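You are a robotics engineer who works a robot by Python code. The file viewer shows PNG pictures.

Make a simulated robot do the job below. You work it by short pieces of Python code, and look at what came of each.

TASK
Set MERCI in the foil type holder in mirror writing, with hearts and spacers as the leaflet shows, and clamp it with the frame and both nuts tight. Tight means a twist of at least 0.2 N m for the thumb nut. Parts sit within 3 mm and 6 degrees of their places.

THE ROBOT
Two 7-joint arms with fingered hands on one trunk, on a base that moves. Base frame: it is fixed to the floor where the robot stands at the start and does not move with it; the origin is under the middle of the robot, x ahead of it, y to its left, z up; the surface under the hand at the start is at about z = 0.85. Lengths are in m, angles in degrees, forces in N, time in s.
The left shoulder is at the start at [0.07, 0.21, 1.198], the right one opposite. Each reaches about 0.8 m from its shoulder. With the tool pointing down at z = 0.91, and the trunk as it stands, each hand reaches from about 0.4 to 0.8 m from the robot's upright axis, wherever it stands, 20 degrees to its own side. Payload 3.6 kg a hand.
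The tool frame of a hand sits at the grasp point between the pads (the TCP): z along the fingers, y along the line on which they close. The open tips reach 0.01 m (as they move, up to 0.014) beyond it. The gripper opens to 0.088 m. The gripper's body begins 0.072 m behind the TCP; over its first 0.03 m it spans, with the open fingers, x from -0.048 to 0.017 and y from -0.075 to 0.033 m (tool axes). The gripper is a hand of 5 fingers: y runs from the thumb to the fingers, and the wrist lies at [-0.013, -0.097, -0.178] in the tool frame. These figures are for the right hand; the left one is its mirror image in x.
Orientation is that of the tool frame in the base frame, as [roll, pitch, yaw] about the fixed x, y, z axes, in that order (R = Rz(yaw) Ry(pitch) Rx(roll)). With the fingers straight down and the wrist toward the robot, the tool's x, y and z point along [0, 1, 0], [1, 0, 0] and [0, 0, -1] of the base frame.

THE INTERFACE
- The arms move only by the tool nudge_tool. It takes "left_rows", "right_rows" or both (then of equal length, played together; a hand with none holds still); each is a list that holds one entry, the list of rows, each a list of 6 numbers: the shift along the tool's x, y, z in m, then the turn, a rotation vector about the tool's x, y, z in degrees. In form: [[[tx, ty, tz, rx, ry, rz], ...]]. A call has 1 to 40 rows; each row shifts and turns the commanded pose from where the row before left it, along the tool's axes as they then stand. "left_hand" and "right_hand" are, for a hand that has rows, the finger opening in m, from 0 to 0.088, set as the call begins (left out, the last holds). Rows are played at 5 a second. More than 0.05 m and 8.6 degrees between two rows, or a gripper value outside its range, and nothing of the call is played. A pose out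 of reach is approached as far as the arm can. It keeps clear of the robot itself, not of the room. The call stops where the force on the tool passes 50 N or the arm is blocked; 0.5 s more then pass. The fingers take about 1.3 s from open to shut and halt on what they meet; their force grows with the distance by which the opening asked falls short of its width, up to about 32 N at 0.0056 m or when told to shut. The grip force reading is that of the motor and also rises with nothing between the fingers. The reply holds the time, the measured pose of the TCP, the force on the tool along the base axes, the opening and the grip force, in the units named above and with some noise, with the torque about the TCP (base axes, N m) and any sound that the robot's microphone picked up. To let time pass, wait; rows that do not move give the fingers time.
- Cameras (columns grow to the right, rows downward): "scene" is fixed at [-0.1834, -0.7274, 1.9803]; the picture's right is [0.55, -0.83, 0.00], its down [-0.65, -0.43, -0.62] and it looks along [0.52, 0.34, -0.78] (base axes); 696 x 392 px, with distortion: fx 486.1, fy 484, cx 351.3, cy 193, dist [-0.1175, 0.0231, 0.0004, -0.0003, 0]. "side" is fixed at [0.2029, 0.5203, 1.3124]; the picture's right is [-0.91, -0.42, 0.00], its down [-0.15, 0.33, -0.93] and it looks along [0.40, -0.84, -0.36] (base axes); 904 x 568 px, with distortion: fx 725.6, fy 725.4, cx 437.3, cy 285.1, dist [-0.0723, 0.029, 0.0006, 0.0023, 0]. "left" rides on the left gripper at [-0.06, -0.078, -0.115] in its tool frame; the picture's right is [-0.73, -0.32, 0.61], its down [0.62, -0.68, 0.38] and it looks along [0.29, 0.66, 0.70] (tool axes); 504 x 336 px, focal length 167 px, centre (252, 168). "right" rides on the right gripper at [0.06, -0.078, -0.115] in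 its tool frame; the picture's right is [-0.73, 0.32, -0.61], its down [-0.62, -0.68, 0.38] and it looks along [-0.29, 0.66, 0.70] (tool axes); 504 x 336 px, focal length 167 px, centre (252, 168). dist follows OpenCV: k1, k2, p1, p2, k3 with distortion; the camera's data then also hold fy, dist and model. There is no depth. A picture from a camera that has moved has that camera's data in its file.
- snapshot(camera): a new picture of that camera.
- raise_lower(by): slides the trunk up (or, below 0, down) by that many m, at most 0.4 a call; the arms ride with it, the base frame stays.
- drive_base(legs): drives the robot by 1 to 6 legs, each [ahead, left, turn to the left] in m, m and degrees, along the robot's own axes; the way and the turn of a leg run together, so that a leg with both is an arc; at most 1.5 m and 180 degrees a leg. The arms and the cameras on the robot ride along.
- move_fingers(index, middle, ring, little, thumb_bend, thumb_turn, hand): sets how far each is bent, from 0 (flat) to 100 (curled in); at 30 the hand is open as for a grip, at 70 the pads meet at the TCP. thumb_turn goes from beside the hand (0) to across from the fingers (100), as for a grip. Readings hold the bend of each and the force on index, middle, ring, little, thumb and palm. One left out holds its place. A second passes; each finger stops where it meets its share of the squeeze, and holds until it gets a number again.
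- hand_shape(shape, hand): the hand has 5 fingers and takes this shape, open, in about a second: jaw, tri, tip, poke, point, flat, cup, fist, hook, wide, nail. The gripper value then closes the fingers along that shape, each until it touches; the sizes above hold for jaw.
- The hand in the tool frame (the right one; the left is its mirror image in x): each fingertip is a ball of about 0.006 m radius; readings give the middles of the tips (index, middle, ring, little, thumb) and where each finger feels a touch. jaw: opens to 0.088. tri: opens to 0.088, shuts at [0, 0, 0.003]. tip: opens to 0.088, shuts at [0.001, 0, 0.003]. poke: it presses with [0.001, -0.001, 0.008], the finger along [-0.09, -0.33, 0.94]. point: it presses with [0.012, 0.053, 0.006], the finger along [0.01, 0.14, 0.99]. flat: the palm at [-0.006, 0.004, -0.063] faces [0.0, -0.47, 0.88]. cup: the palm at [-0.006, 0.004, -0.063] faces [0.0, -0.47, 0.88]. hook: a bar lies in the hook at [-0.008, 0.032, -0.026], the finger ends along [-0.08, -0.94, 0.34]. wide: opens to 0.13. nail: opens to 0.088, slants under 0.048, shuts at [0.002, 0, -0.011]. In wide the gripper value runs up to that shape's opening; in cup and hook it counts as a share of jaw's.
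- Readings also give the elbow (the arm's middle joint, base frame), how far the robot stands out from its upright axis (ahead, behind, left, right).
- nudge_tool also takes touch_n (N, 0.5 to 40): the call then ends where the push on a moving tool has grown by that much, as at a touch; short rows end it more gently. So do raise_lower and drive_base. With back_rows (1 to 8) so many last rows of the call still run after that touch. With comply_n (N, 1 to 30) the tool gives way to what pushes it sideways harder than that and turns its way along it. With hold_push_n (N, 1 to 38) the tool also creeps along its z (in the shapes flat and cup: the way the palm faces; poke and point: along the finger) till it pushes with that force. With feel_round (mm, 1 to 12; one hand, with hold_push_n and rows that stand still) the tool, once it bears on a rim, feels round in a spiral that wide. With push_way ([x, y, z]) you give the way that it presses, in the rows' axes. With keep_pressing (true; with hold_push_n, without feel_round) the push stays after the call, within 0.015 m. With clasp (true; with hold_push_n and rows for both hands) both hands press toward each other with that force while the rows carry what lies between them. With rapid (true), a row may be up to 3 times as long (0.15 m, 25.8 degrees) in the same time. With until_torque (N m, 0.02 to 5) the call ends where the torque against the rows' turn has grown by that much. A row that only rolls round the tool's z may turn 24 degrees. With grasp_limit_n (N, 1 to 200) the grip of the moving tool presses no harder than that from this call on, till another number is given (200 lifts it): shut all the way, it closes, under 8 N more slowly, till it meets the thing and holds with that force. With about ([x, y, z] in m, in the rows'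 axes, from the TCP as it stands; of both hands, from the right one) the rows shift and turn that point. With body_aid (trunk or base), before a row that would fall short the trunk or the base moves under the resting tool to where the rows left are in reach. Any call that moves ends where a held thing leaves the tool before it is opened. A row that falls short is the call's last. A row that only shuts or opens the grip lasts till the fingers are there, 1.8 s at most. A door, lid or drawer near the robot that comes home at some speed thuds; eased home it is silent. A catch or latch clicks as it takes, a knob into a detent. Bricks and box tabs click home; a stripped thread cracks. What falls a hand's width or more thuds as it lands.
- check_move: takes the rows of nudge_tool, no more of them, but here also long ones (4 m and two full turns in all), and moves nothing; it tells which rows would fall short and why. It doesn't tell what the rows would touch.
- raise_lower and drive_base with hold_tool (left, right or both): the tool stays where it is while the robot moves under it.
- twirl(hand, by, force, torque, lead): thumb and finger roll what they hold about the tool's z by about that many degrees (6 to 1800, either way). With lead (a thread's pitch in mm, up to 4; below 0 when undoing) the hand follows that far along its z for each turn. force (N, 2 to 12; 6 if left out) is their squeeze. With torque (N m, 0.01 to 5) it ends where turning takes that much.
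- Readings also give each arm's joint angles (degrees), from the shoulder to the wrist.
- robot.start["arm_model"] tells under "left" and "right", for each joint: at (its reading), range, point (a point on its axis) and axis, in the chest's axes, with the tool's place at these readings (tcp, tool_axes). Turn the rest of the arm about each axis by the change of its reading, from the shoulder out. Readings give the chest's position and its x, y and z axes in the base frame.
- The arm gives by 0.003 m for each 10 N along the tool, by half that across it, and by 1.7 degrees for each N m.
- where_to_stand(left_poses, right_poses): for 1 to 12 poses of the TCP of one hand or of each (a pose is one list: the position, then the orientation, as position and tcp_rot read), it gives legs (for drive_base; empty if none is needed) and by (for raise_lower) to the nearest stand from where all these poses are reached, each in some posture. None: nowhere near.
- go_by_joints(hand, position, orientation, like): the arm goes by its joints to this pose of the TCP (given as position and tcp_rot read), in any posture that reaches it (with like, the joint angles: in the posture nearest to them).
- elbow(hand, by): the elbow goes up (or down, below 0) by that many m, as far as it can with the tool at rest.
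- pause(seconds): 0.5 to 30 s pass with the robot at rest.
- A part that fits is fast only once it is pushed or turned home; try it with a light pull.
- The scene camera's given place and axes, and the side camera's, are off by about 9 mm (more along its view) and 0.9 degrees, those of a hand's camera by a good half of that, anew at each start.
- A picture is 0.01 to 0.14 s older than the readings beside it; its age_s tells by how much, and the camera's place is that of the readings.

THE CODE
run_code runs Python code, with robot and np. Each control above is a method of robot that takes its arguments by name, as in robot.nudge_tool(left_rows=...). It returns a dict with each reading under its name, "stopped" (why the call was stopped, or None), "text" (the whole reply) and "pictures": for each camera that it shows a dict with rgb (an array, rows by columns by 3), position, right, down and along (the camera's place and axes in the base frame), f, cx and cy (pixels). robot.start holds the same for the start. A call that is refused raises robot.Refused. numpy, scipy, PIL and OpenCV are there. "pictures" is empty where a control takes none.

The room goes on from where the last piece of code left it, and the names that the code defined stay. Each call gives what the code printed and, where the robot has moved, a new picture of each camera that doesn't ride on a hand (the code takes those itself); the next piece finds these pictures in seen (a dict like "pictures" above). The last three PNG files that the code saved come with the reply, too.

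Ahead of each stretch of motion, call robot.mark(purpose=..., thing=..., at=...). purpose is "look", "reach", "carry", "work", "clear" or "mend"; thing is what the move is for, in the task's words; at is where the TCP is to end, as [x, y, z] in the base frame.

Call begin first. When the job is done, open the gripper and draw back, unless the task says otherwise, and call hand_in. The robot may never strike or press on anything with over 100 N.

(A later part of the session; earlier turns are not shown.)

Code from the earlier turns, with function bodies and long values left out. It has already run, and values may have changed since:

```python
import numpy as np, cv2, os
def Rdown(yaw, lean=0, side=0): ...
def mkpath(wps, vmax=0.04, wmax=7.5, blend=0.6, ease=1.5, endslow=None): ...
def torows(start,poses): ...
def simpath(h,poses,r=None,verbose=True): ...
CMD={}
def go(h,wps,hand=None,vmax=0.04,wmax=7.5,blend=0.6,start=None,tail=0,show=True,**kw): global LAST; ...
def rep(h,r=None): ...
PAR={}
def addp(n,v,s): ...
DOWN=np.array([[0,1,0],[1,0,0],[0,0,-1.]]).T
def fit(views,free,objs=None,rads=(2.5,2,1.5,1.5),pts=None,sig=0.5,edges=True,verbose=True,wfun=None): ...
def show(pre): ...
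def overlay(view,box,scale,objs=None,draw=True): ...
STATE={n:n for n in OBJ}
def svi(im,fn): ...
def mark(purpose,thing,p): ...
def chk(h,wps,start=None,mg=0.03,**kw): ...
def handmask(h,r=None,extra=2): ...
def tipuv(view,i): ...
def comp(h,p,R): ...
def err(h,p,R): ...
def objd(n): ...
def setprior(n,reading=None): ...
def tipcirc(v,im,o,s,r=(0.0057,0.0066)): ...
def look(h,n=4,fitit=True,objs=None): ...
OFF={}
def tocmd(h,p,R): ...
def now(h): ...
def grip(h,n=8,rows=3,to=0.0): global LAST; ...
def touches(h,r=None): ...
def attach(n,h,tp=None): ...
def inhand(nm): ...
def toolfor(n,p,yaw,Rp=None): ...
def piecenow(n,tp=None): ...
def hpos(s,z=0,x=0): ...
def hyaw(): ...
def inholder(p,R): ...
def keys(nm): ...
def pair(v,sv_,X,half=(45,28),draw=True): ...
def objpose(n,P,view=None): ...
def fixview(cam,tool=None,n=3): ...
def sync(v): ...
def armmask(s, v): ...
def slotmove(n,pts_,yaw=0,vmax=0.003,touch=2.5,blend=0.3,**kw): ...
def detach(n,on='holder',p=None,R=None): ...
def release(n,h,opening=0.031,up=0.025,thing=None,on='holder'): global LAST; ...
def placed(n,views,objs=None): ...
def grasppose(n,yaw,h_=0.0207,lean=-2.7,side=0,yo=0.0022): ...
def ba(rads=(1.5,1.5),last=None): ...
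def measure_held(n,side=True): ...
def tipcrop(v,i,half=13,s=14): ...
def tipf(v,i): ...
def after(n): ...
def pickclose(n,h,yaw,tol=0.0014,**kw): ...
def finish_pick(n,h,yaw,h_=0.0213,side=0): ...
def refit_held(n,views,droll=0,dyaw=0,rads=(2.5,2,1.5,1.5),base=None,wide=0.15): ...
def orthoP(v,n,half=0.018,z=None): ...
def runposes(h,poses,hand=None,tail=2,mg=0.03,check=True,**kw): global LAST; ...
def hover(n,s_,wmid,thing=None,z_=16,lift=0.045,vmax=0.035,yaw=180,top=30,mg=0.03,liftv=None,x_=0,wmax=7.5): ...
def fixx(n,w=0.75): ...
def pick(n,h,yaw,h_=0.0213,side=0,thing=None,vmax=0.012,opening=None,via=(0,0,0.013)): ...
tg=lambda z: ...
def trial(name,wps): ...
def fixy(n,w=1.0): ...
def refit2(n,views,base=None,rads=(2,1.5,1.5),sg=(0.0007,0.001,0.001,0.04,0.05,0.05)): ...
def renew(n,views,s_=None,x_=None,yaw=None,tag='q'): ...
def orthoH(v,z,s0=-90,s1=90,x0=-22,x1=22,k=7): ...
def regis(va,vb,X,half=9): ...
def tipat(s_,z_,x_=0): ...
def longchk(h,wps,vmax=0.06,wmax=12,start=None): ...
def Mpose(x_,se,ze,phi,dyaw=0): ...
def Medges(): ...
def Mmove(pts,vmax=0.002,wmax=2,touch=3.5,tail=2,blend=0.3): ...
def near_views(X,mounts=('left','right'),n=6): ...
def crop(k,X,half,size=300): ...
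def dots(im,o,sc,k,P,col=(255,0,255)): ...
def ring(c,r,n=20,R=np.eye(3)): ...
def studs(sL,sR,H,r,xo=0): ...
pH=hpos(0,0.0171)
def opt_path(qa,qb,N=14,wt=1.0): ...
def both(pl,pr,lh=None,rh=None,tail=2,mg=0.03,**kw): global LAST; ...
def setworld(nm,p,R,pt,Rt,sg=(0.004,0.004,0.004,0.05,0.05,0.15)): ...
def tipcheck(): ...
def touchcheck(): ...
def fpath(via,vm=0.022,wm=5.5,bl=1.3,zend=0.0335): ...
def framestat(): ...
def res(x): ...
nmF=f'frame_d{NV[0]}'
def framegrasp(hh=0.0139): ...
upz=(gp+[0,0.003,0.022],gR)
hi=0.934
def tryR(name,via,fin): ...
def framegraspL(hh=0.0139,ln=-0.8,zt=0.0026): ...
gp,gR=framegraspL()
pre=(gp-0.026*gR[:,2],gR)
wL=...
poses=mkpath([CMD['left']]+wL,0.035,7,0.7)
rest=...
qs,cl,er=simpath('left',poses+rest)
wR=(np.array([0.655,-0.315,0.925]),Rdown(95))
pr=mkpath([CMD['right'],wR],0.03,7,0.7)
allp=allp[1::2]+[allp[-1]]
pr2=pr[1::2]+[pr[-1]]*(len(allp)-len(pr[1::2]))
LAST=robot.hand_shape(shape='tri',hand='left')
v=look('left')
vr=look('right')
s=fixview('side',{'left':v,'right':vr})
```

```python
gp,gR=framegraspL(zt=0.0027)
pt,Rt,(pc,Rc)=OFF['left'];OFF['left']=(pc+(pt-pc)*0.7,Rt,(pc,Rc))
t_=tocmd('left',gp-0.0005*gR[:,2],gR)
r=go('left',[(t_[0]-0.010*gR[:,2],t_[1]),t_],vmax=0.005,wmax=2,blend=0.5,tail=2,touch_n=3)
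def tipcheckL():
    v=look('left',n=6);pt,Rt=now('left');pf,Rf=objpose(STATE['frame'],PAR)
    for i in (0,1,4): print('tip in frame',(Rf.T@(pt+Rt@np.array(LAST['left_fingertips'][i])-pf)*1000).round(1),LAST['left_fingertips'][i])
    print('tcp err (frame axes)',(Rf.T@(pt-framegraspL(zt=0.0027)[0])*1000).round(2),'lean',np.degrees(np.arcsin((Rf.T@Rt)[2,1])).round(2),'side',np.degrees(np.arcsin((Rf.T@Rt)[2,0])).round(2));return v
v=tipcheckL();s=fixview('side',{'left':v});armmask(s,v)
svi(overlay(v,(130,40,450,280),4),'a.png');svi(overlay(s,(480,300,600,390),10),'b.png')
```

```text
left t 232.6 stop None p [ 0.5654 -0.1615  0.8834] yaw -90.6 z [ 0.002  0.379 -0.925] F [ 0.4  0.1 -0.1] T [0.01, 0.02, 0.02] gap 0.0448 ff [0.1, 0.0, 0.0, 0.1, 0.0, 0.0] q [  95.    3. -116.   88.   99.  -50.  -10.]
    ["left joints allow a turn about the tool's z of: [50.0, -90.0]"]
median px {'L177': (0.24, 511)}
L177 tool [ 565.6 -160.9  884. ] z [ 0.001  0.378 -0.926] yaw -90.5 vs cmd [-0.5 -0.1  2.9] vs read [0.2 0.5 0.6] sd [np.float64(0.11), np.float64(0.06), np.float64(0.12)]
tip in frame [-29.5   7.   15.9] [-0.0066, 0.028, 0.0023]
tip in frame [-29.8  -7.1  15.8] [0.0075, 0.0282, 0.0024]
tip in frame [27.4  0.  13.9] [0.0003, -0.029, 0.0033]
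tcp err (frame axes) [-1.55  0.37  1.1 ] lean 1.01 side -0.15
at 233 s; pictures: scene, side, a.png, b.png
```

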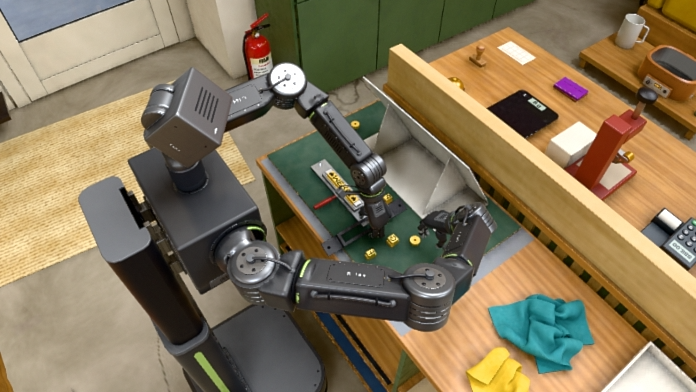

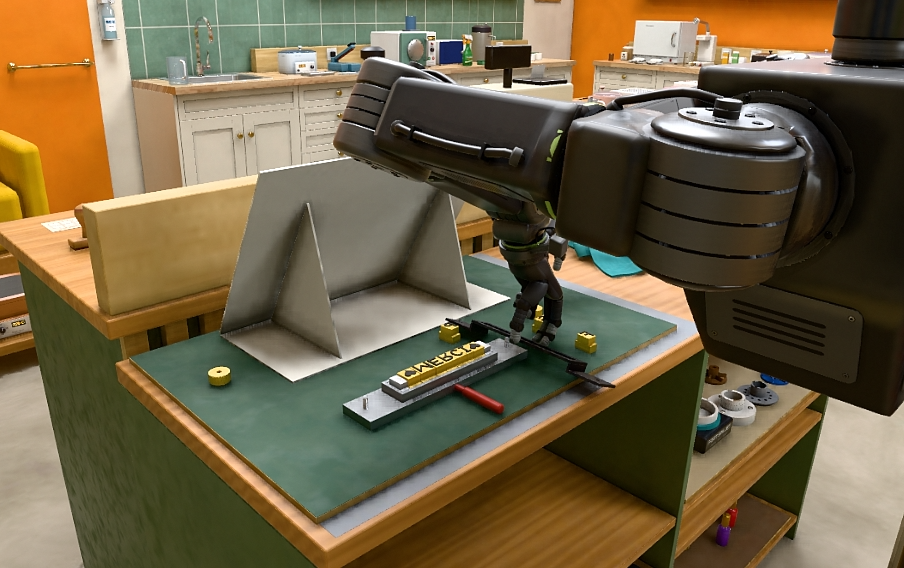

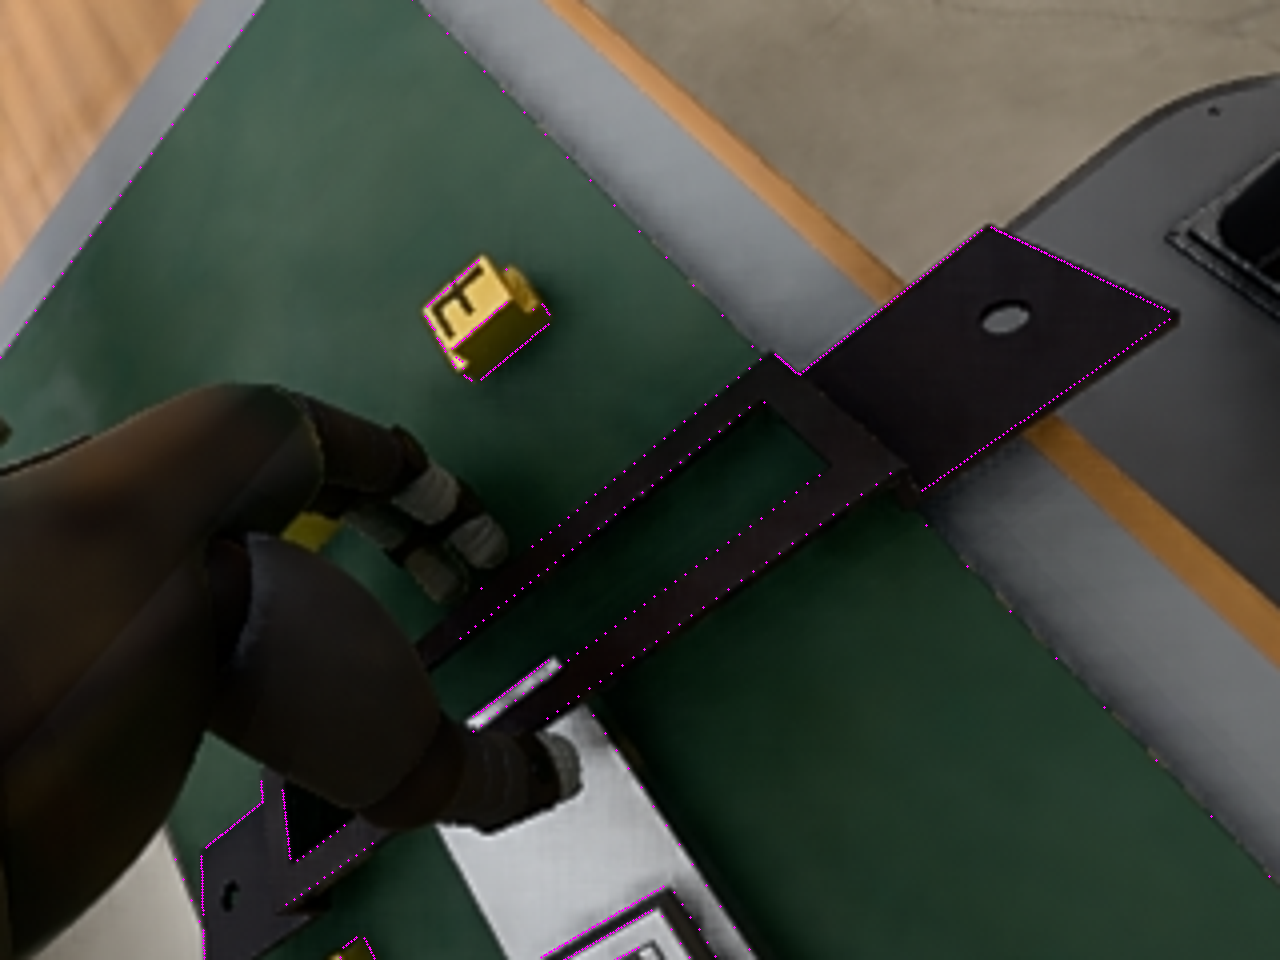

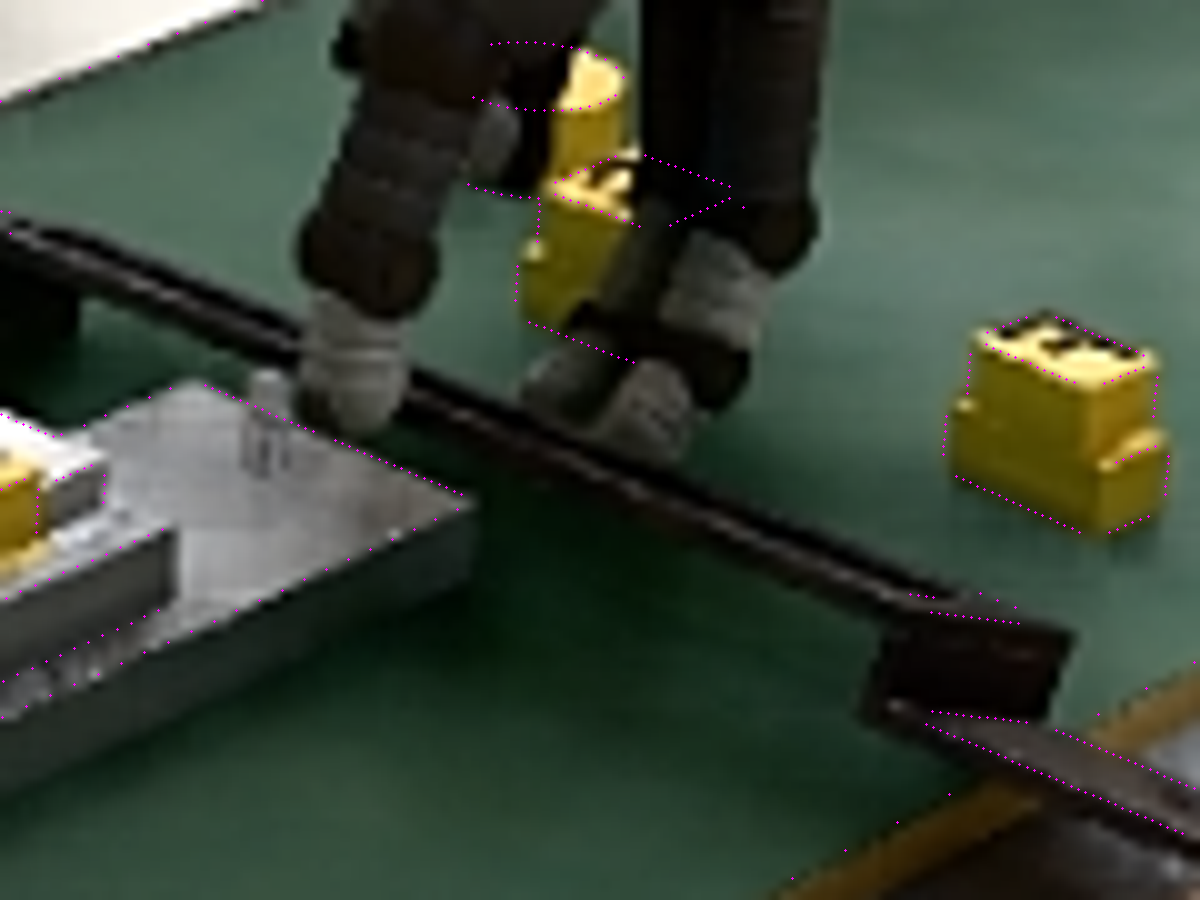

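```python
_fg=framegraspL
def framegraspL(hh=0.0139,ln=0.0,zt=0.0027): return _fg(hh,ln,zt)
gp,gR=framegraspL();t_=tocmd('left',gp-0.0003*gR[:,1],gR)
r=runposes('left',[((CMD['left'][0]+t_[0])/2,t_[1]),t_],tail=2,check=False)
v=tipcheckL()
```

```text
left t 233.5 stop None p [ 0.5667 -0.1583  0.8842] yaw -90.4 z [ 0.008  0.394 -0.919] F [0.  0.4 1.1] T [0.03, 0.04, 0.03] gap 0.0448 ff [0.0, 0.0, 0.1, 0.0, 0.0, 0.0] q [  95.    3. -116.   88.   99.  -50.  -10.]
    ["left joints allow a turn about the tool's z of: [50.0, -90.0]"]
median px {'L179': (0.2, 529)}
L179 tool [ 566.1 -158.1  884.6] z [ 0.009  0.393 -0.92 ] yaw -90.3 vs cmd [-0.4  0.6  3.7] vs read [-0.6  0.2  0.4] sd [np.float64(0.1), np.float64(0.06), np.float64(0.12)]
tip in frame [-26.7   6.5  14.8] [-0.0066, 0.028, 0.0023]
tip in frame [-26.9  -7.6  14.8] [0.0075, 0.0282, 0.0024]
tip in frame [30.3 -0.3 13.7] [0.0003, -0.029, 0.0033]
tcp err (frame axes) [ 1.3  -0.07  0.47] lean 0.11 side 0.27
at 234 s; pictures: scene, side
```

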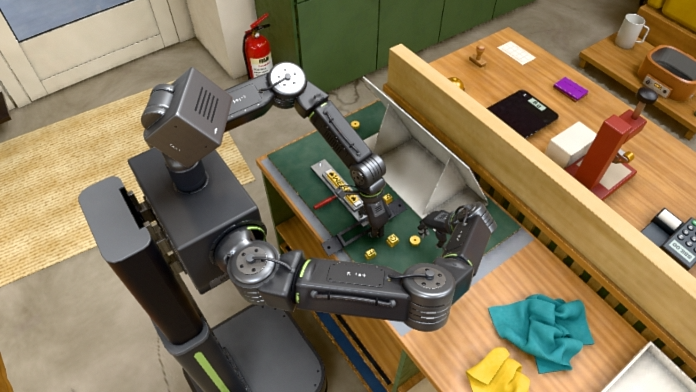

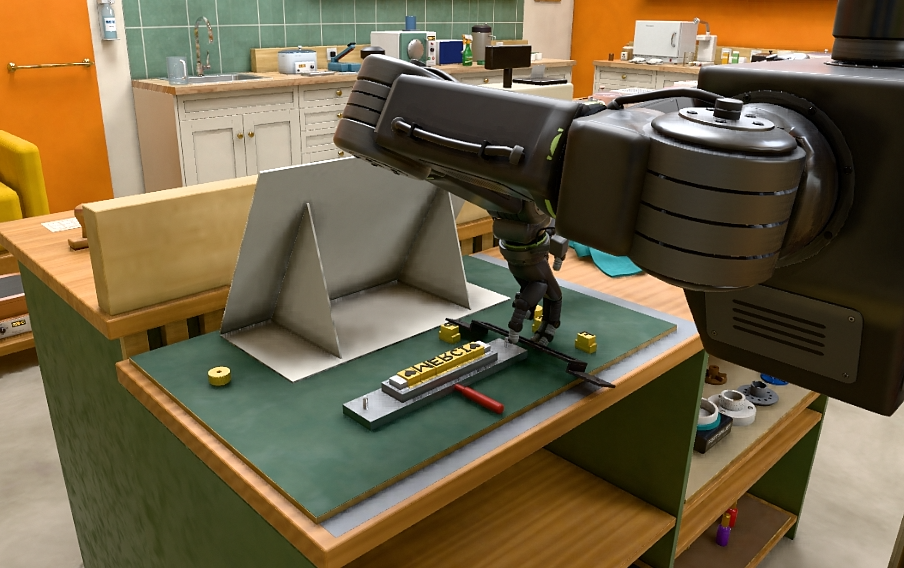

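```python
p,R=CMD['left'];r=runposes('left',[(p+[0,-0.0003,-0.0008],R)],tail=1,check=False)
v=tipcheckL()
```

```text
left t 234.1 stop None p [ 0.5659 -0.1588  0.8845] yaw -90.4 z [ 0.008  0.394 -0.919] F [0.8 0.2 0.8] T [0.02, 0.03, 0.01] gap 0.0448 ff [0.0, 0.0, 0.1, 0.0, 0.0, 0.0] q [  95.    3. -117.   88.   99.  -50.  -10.]
    ["left joints allow a turn about the tool's z of: [50.0, -90.0]"]
median px {'L180': (0.21, 526)}
L180 tool [ 565.9 -158.4  883.2] z [ 0.009  0.392 -0.92 ] yaw -90.4 vs cmd [-0.6  0.6  3.1] vs read [ 0.   0.3 -1.3] sd [np.float64(0.1), np.float64(0.06), np.float64(0.12)]
tip in frame [-27.5   6.7  13.7] [-0.0066, 0.028, 0.0023]
tip in frame [-27.7  -7.4  13.6] [0.0075, 0.0282, 0.0024]
tip in frame [29.5 -0.2 12.6] [0.0003, -0.029, 0.0033]
tcp err (frame axes) [ 0.47  0.11 -0.68] lean 0.13 side 0.27
at 234 s; pictures: scene, side
```

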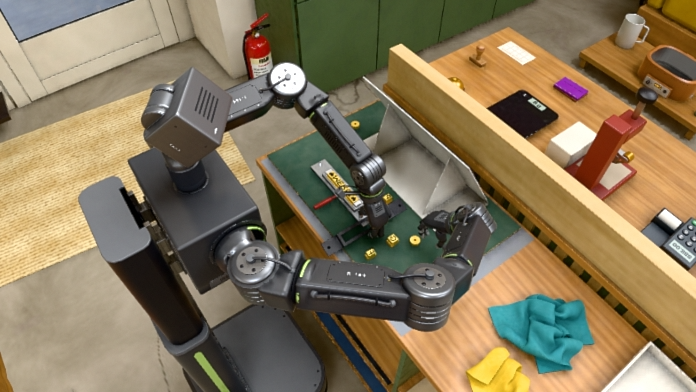

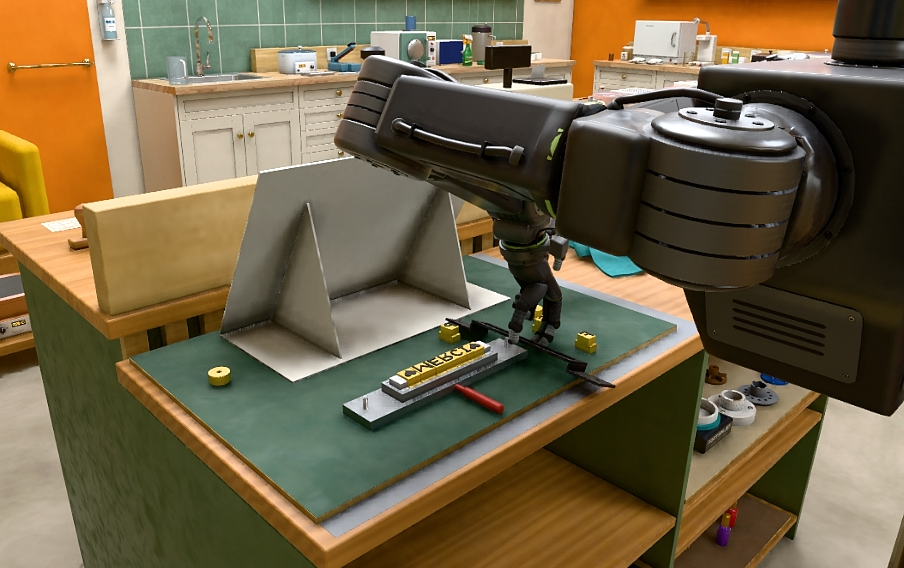

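```python
grip('left',7.5,rows=3,to=0.031);print(touches('left'),np.array(LAST['left_fingertips']))
def touchcheckL():
    v=look('left',objs=[o for k,o in STATE.items() if k!='frame']);pt,Rt=now('left');pf,Rf=objpose(nmF,PAR)
    t=touches('left')
    for i in (0,1,4):
        if t and t[i] is not None: print('touch in frame',(Rf.T@(pt+Rt@t[i]-pf)*1000).round(1))
    svi(overlay(v,(130,40,450,280),4),'a.png');return v
v=touchcheckL()
```

```text
left t 235.7 stop None p [ 0.566  -0.159   0.8847] yaw -90.4 z [ 0.008  0.394 -0.919] F [ 0.5 -0.8  0.3] T [-0.01, -0.01, -0.02] gap 0.0347 ff [3.8, 3.8, 0.1, 0.1, 6.3, 0.0] q [  95.    3. -117.   88.   99.  -50.  -10.]
    ["left joints allow a turn about the tool's z of: [50.0, -90.0]"]
   tips [-0.0068, 0.0244, 0.0034] [0.0, -0.0246, 0.0033] grip 7.5 mean [0.22, -0.79, -0.19]
[array([-0.0067,  0.0202,  0.0027]), array([0.0072, 0.0195, 0.0041]), None, None, array([ 0.0002, -0.0202,  0.0027])] [[-0.0068  0.0244  0.0034]
 [ 0.0069  0.0242  0.0043]
 [ 0.0212 -0.0056 -0.0522]
 [ 0.0306 -0.0062 -0.0568]
 [ 0.     -0.0246  0.0033]]
median px {'L181': (0.18, 428)}
L181 tool [ 565.9 -158.6  883.2] z [ 0.009  0.392 -0.92 ] yaw -90.4 vs cmd [-0.6  0.4  3.2] vs read [-0.1  0.4 -1.5] sd [np.float64(0.1), np.float64(0.06), np.float64(0.12)]
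touch in frame [-19.9   6.8  13.4]
touch in frame [-19.2  -7.1  12.1]
touch in frame [20.5 -0.1 13.3]
at 236 s; pictures: scene, side, a.png
```

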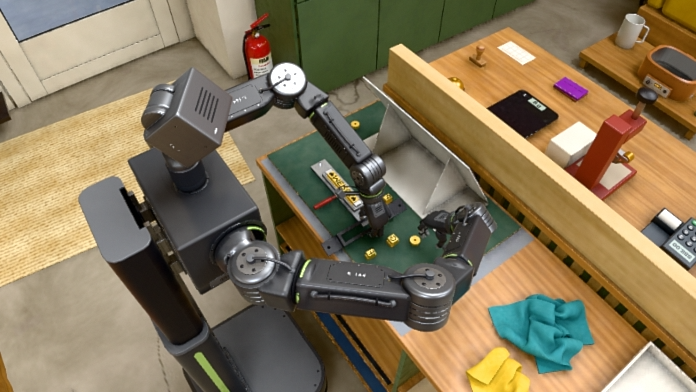

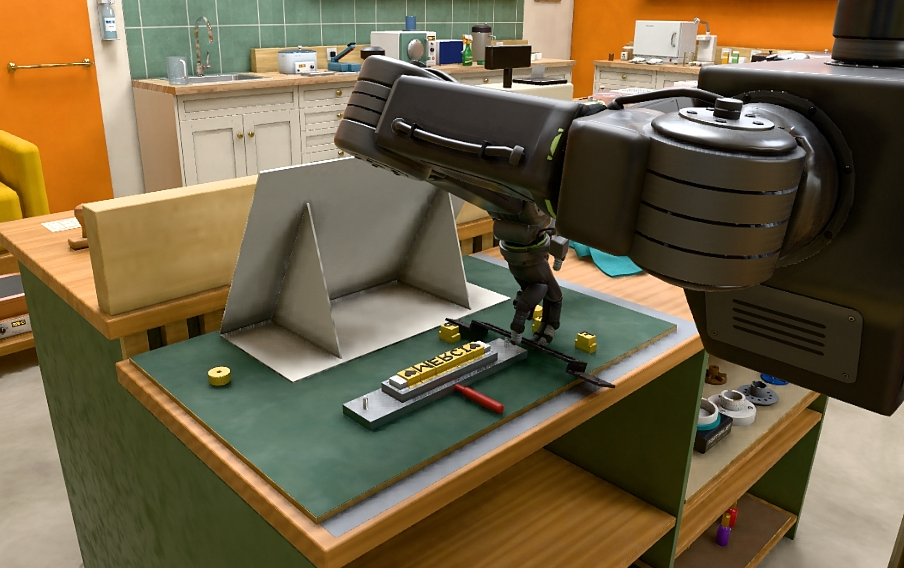

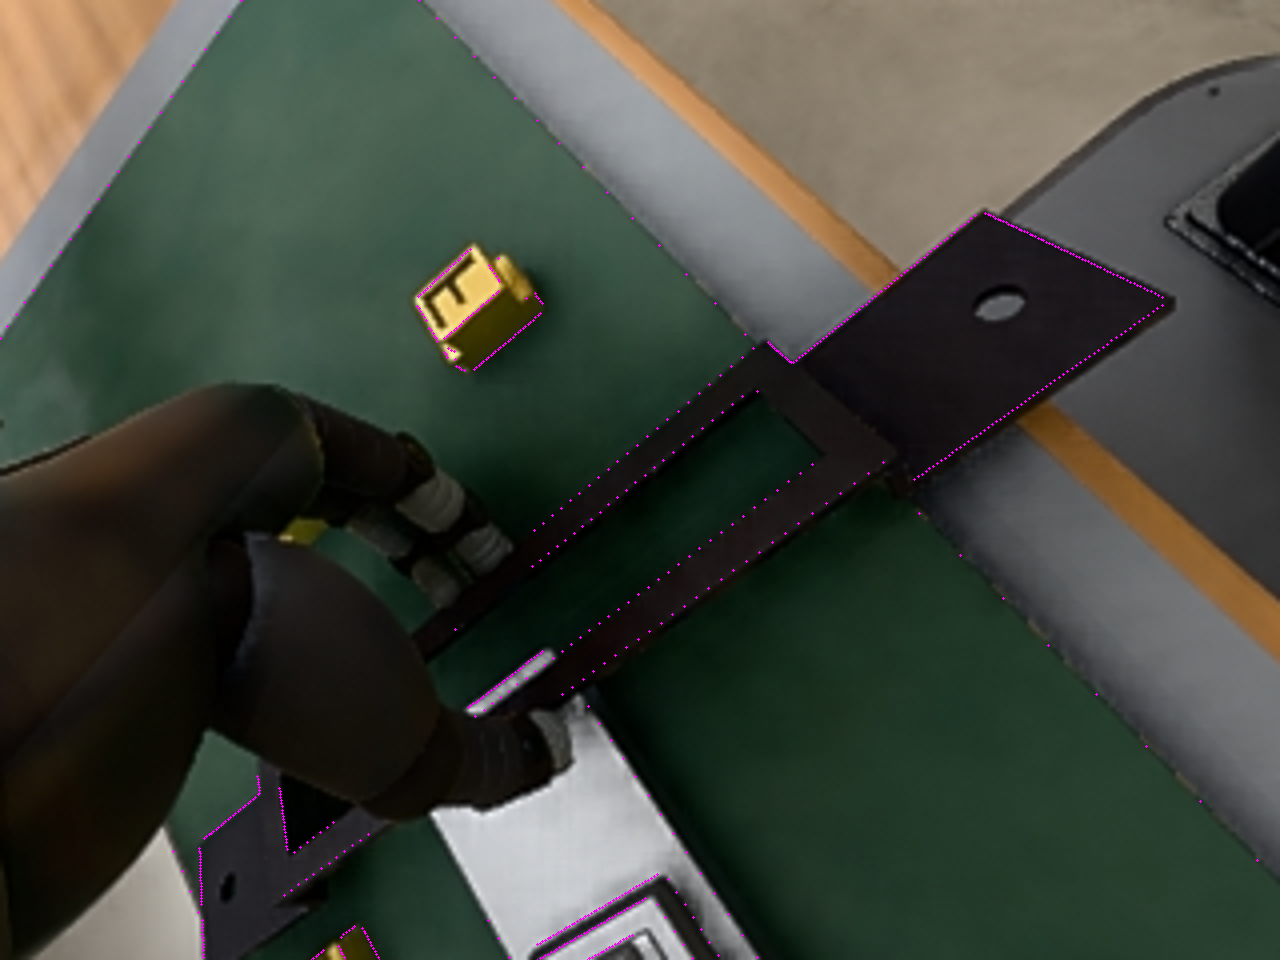

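```python
nm=attach('frame','left');show(nm);BASE_F=inhand(nm)
p,R=CMD['left']
r=runposes('left',mkpath([CMD['left'],(p+[0,-0.001,0.005],R)],0.002,5,0.5),tail=2);print(touches('left'),LAST.get('left_mean force'))
def heldcheck(h='left',extra=()):
    v=look(h,n=5);s=fixview('side',{h:v});armmask(s,v)
    refit2('frame',[v,s]+list(extra),sg=(0.002,0.002,0.002,0.02,0.03,0.06),rads=(4,3,2,1.5))
    pl,Rl=inhand(STATE['frame']);t=touches(h);ft=np.array(LAST[h+'_fingertips'])
    print('  touch in frame',[(Rl.T@(DOWN@t[i]-pl)*1000).round(1) for i in (0,1,4) if t and t[i] is not None])
    print('  nominal tip heights',[round((Rl.T@(DOWN@np.array(c)-pl))[2]*1000,1) for c in ([-0.007,0.02,0.003],[0.007,0.02,0.003],[0,-0.02,0.0027])])
    svi(overlay(v,(130,40,450,280),4),'a.png');return v,s
vs=heldcheck()
```

```text
{'frame_h182.x': (0.3, 0.0), 'frame_h182.y': (0.0, 0.0), 'frame_h182.a': (179.91, 0.0), 'frame_h182.z': (-16.1, 0.0), 'frame_h182.rx': (0.29, 0.0), 'frame_h182.ry': (-0.12, 0.0)}
min clear 0.119 at 0 of 4 max err 0.0002 q end [  95.    2. -116.   86.   99.  -51.  -10.]
left t 237.0 stop None p [ 0.5651 -0.1589  0.8883] yaw -90.4 z [ 0.008  0.394 -0.919] F [-0.3  0.6 -3.6] T [0.0, 0.03, 0.02] gap 0.0346 ff [3.5, 3.6, 0.0, 0.1, 6.1, 0.0] q [  96.    3. -116.   88.   99.  -51.   -9.]
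    ["left joints allow a turn about the tool's z of: [50.0, -90.0]"]
[array([-0.0081,  0.0203,  0.0037]), array([0.0078, 0.0213, 0.0042]), None, None, array([ 0.0007, -0.0207,  0.0028])] [0.01, 0.37, -2.47]
median px {'L183': (0.21, 430)}
L183 tool [ 565.2 -159.3  887.8] z [ 0.009  0.392 -0.92 ] yaw -90.3 vs cmd [-1.2  0.7  2.8] vs read [ 0.1 -0.3 -0.5] sd [np.float64(0.1), np.float64(0.07), np.float64(0.13)]
median px {'L183': (0.32, 94), 'S184': (0.21, 55)}
{'frame_h182.x': (-0.6, 0.34), 'frame_h182.y': (0.5, 0.68), 'frame_h182.a': (180.02, 0.25), 'frame_h182.z': (-17.6, 0.3), 'frame_h182.rx': (1.69, 0.09), 'frame_h182.ry': (-1.26, 0.81)}
  touch in frame [array([-20.5,   9. ,  14.1]), array([-21.6,  -6.9,  14.1]), array([20.5,  0.2, 14.4])]
  nominal tip heights [np.float64(14.8), np.float64(15.3), np.float64(14.5)]
at 237 s; pictures: scene, side, a.png
```

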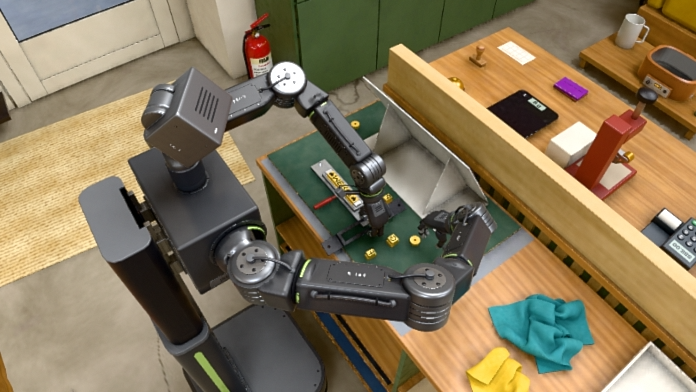

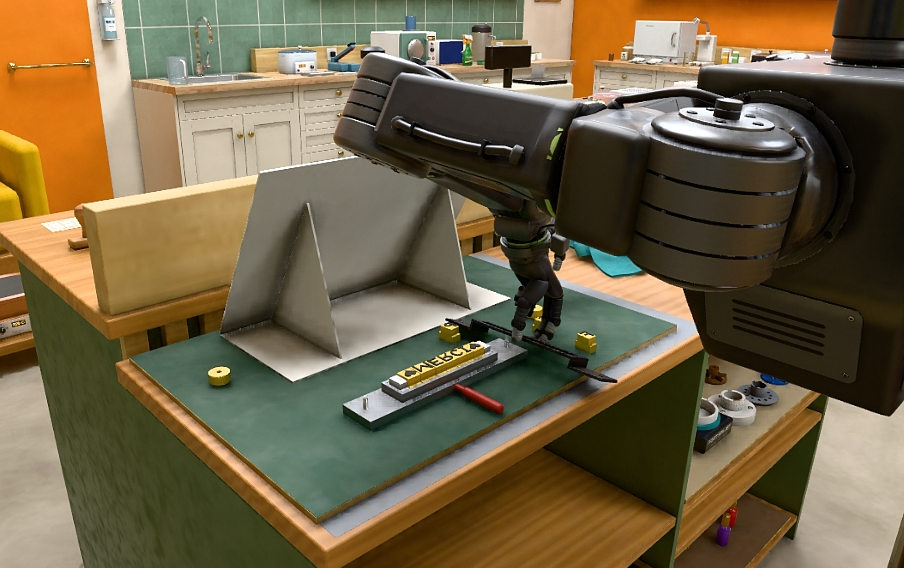

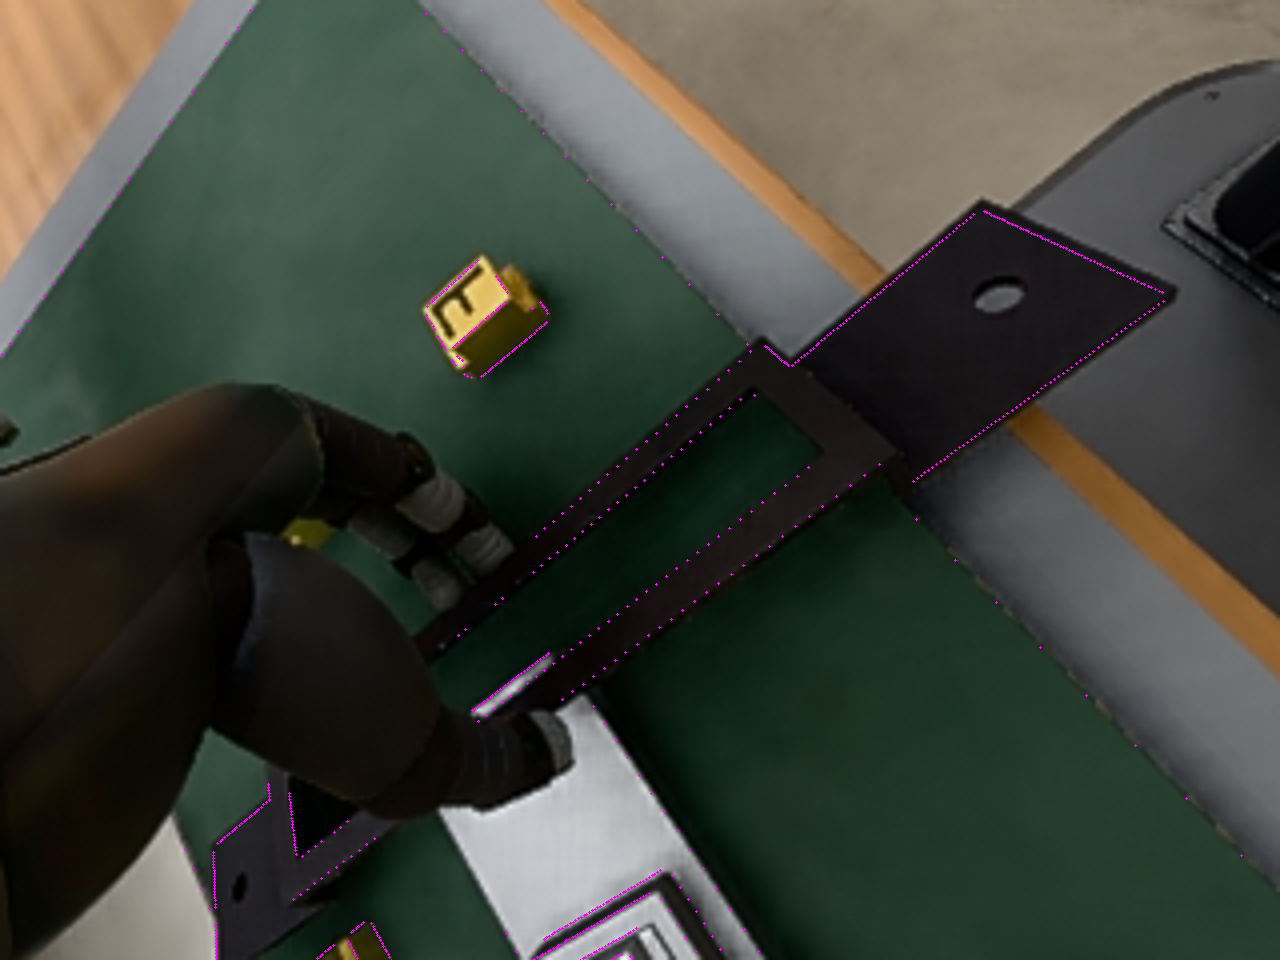

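```python
grip('left',20,rows=3,to=0.027);print(touches('left'),np.array(LAST['left_fingertips']))
vs=heldcheck()
```

```text
left t 237.8 stop None p [ 0.565  -0.159   0.8882] yaw -90.4 z [ 0.008  0.394 -0.919] F [-0.4 -0.  -3.3] T [0.0, 0.01, 0.01] gap 0.0305 ff [9.6, 10.1, 0.0, 0.0, 18.9, 0.0] q [  96.    3. -116.   88.   99.  -51.   -9.]
    ["left joints allow a turn about the tool's z of: [50.0, -90.0]"]
   tips [-0.0075, 0.0241, 0.0046] [-0.0004, -0.0228, 0.0031] grip 20.0 mean [-0.13, -0.32, -2.71]
[array([-0.0067,  0.0199,  0.0028]), array([0.0072, 0.0205, 0.0027]), None, None, array([-0.0003, -0.0202,  0.003 ])] [[-0.0075  0.0241  0.0046]
 [ 0.0075  0.0249  0.0029]
 [ 0.021  -0.004  -0.0559]
 [ 0.0306 -0.005  -0.059 ]
 [-0.0004 -0.0228  0.0031]]
median px {'L185': (0.21, 432)}
L185 tool [ 565.2 -159.4  887.7] z [ 0.008  0.392 -0.92 ] yaw -90.3 vs cmd [-1.3  0.7  2.6] vs read [ 0.2 -0.4 -0.5] sd [np.float64(0.1), np.float64(0.07), np.float64(0.13)]
median px {'L185': (0.14, 96), 'S186': (0.2, 67)}
{'frame_h182.x': (0.1, 0.33), 'frame_h182.y': (-0.3, 0.57), 'frame_h182.a': (-179.7, 0.22), 'frame_h182.z': (-16.8, 0.24), 'frame_h182.rx': (0.28, 0.08), 'frame_h182.ry': (0.77, 0.73)}
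  touch in frame [array([-19.9,   6.6,  13.7]), array([-20.6,  -7.3,  13.8]), array([20.1, -0. , 14.1])]
  nominal tip heights [np.float64(13.5), np.float64(13.5), np.float64(14.3)]
at 238 s; pictures: scene, side, a.png
```

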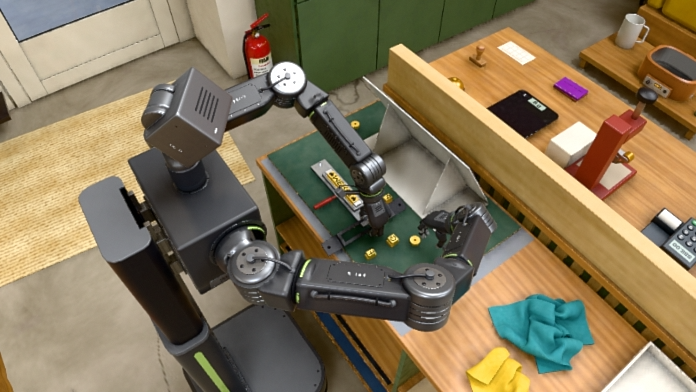

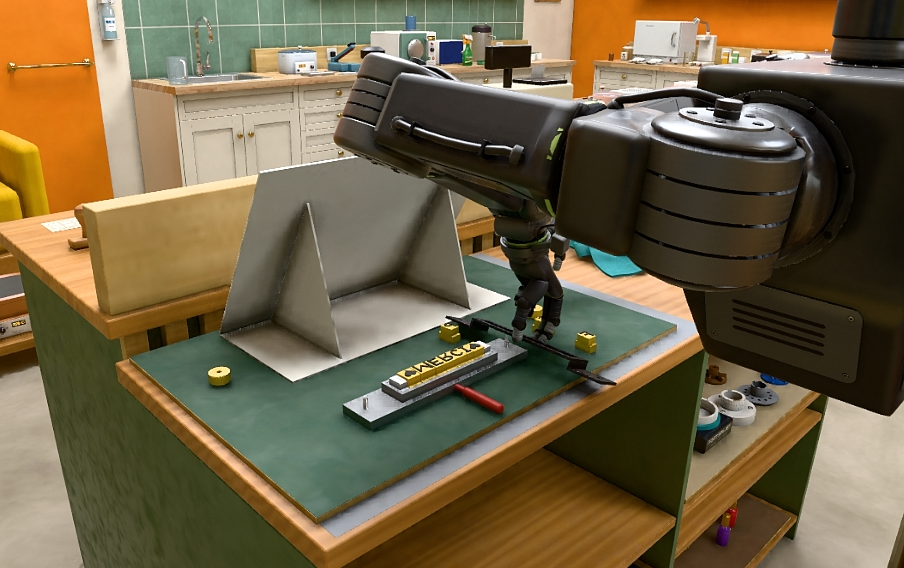

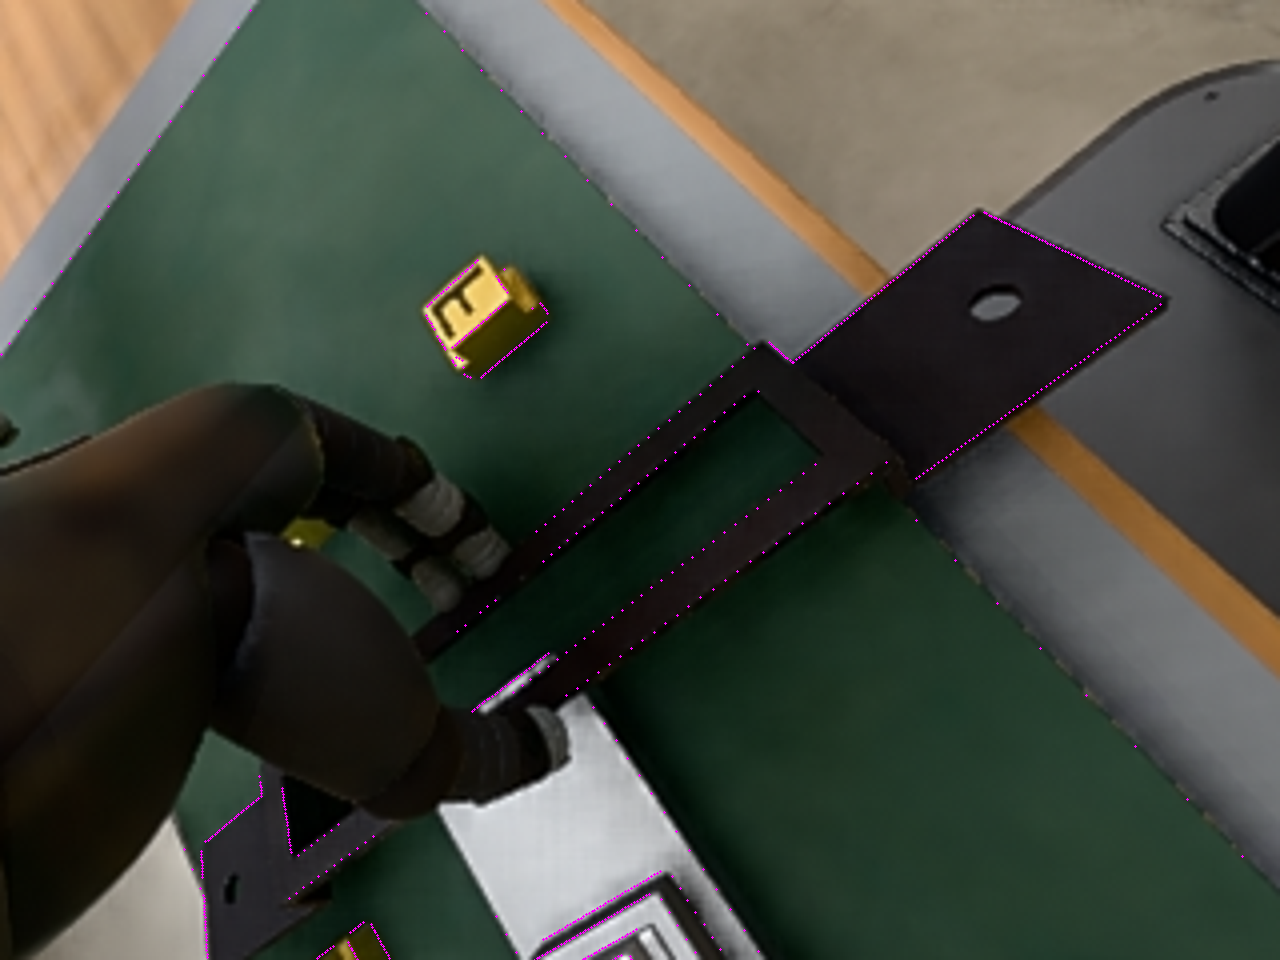

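```python
mark('carry','frame',pH)
p,R=CMD['left'];t1=toolfor('frame',np.array([0.567,-0.150,0.908]),91)
poses=mkpath([CMD['left'],(p+[0,0,0.012],R),tocmd('left',*t1)],0.007,3,1.0)
r=runposes('left',poses,tail=2);print(touches('left'),LAST.get('left_mean force'))
vs=heldcheck();print(piecenow('frame'))
```

```text
min clear 0.121 at 8 of 12 max err 0.0003 q end [  93.   20. -110.  100.   98.  -35.  -15.]
left t 240.7 stop None p [ 0.5677 -0.1501  0.9248] yaw -89.4 z [ 0.002  0.021 -1.   ] F [-0.5 -0.6 -2.3] T [-0.07, 0.02, 0.03] gap 0.0305 ff [9.5, 10.0, 0.1, 0.0, 19.6, 0.0] q [  93.   20. -111.  100.   99.  -35.  -15.]
    ["left joints allow a turn about the tool's z of: [80.0, 0.0]"]
[array([-0.0072,  0.0194,  0.0041]), array([0.0075, 0.0211, 0.0032]), None, None, array([-0.0002, -0.0203,  0.003 ])] [0.15, 0.09, -2.14]
median px {'L187': (0.08, 279)}
L187 tool [ 568.1 -150.3  924.8] z [ 0.    0.02 -1.  ] yaw -89.3 vs cmd [-0.4  0.5  2.7] vs read [ 0.4 -0.1  0. ] sd [np.float64(0.12), np.float64(0.18), np.float64(0.2)]
median px {'L187': (0.09, 171), 'S188': (0.1, 228)}
{'frame_h182.x': (0.0, 0.28), 'frame_h182.y': (0.2, 0.41), 'frame_h182.a': (-179.81, 0.12), 'frame_h182.z': (-17.2, 0.24), 'frame_h182.rx': (0.27, 0.1), 'frame_h182.ry': (0.32, 0.48)}
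  touch in frame [array([-19.4,   7.6,  13. ]), array([-21.2,  -7.1,  13.9]), array([20.3,  0.4, 14.3])]
  nominal tip heights [np.float64(14.0), np.float64(14.1), np.float64(14.6)]
(array([ 0.56832455, -0.1499675 ,  0.90764446]), array([[-0.01550504, -0.99986997,  0.00443039],
       [ 0.9997788 , -0.0155663 , -0.01414394],
       [ 0.01421107,  0.0042101 ,  0.99989015]]))
at 241 s; pictures: scene, side, a.png
```

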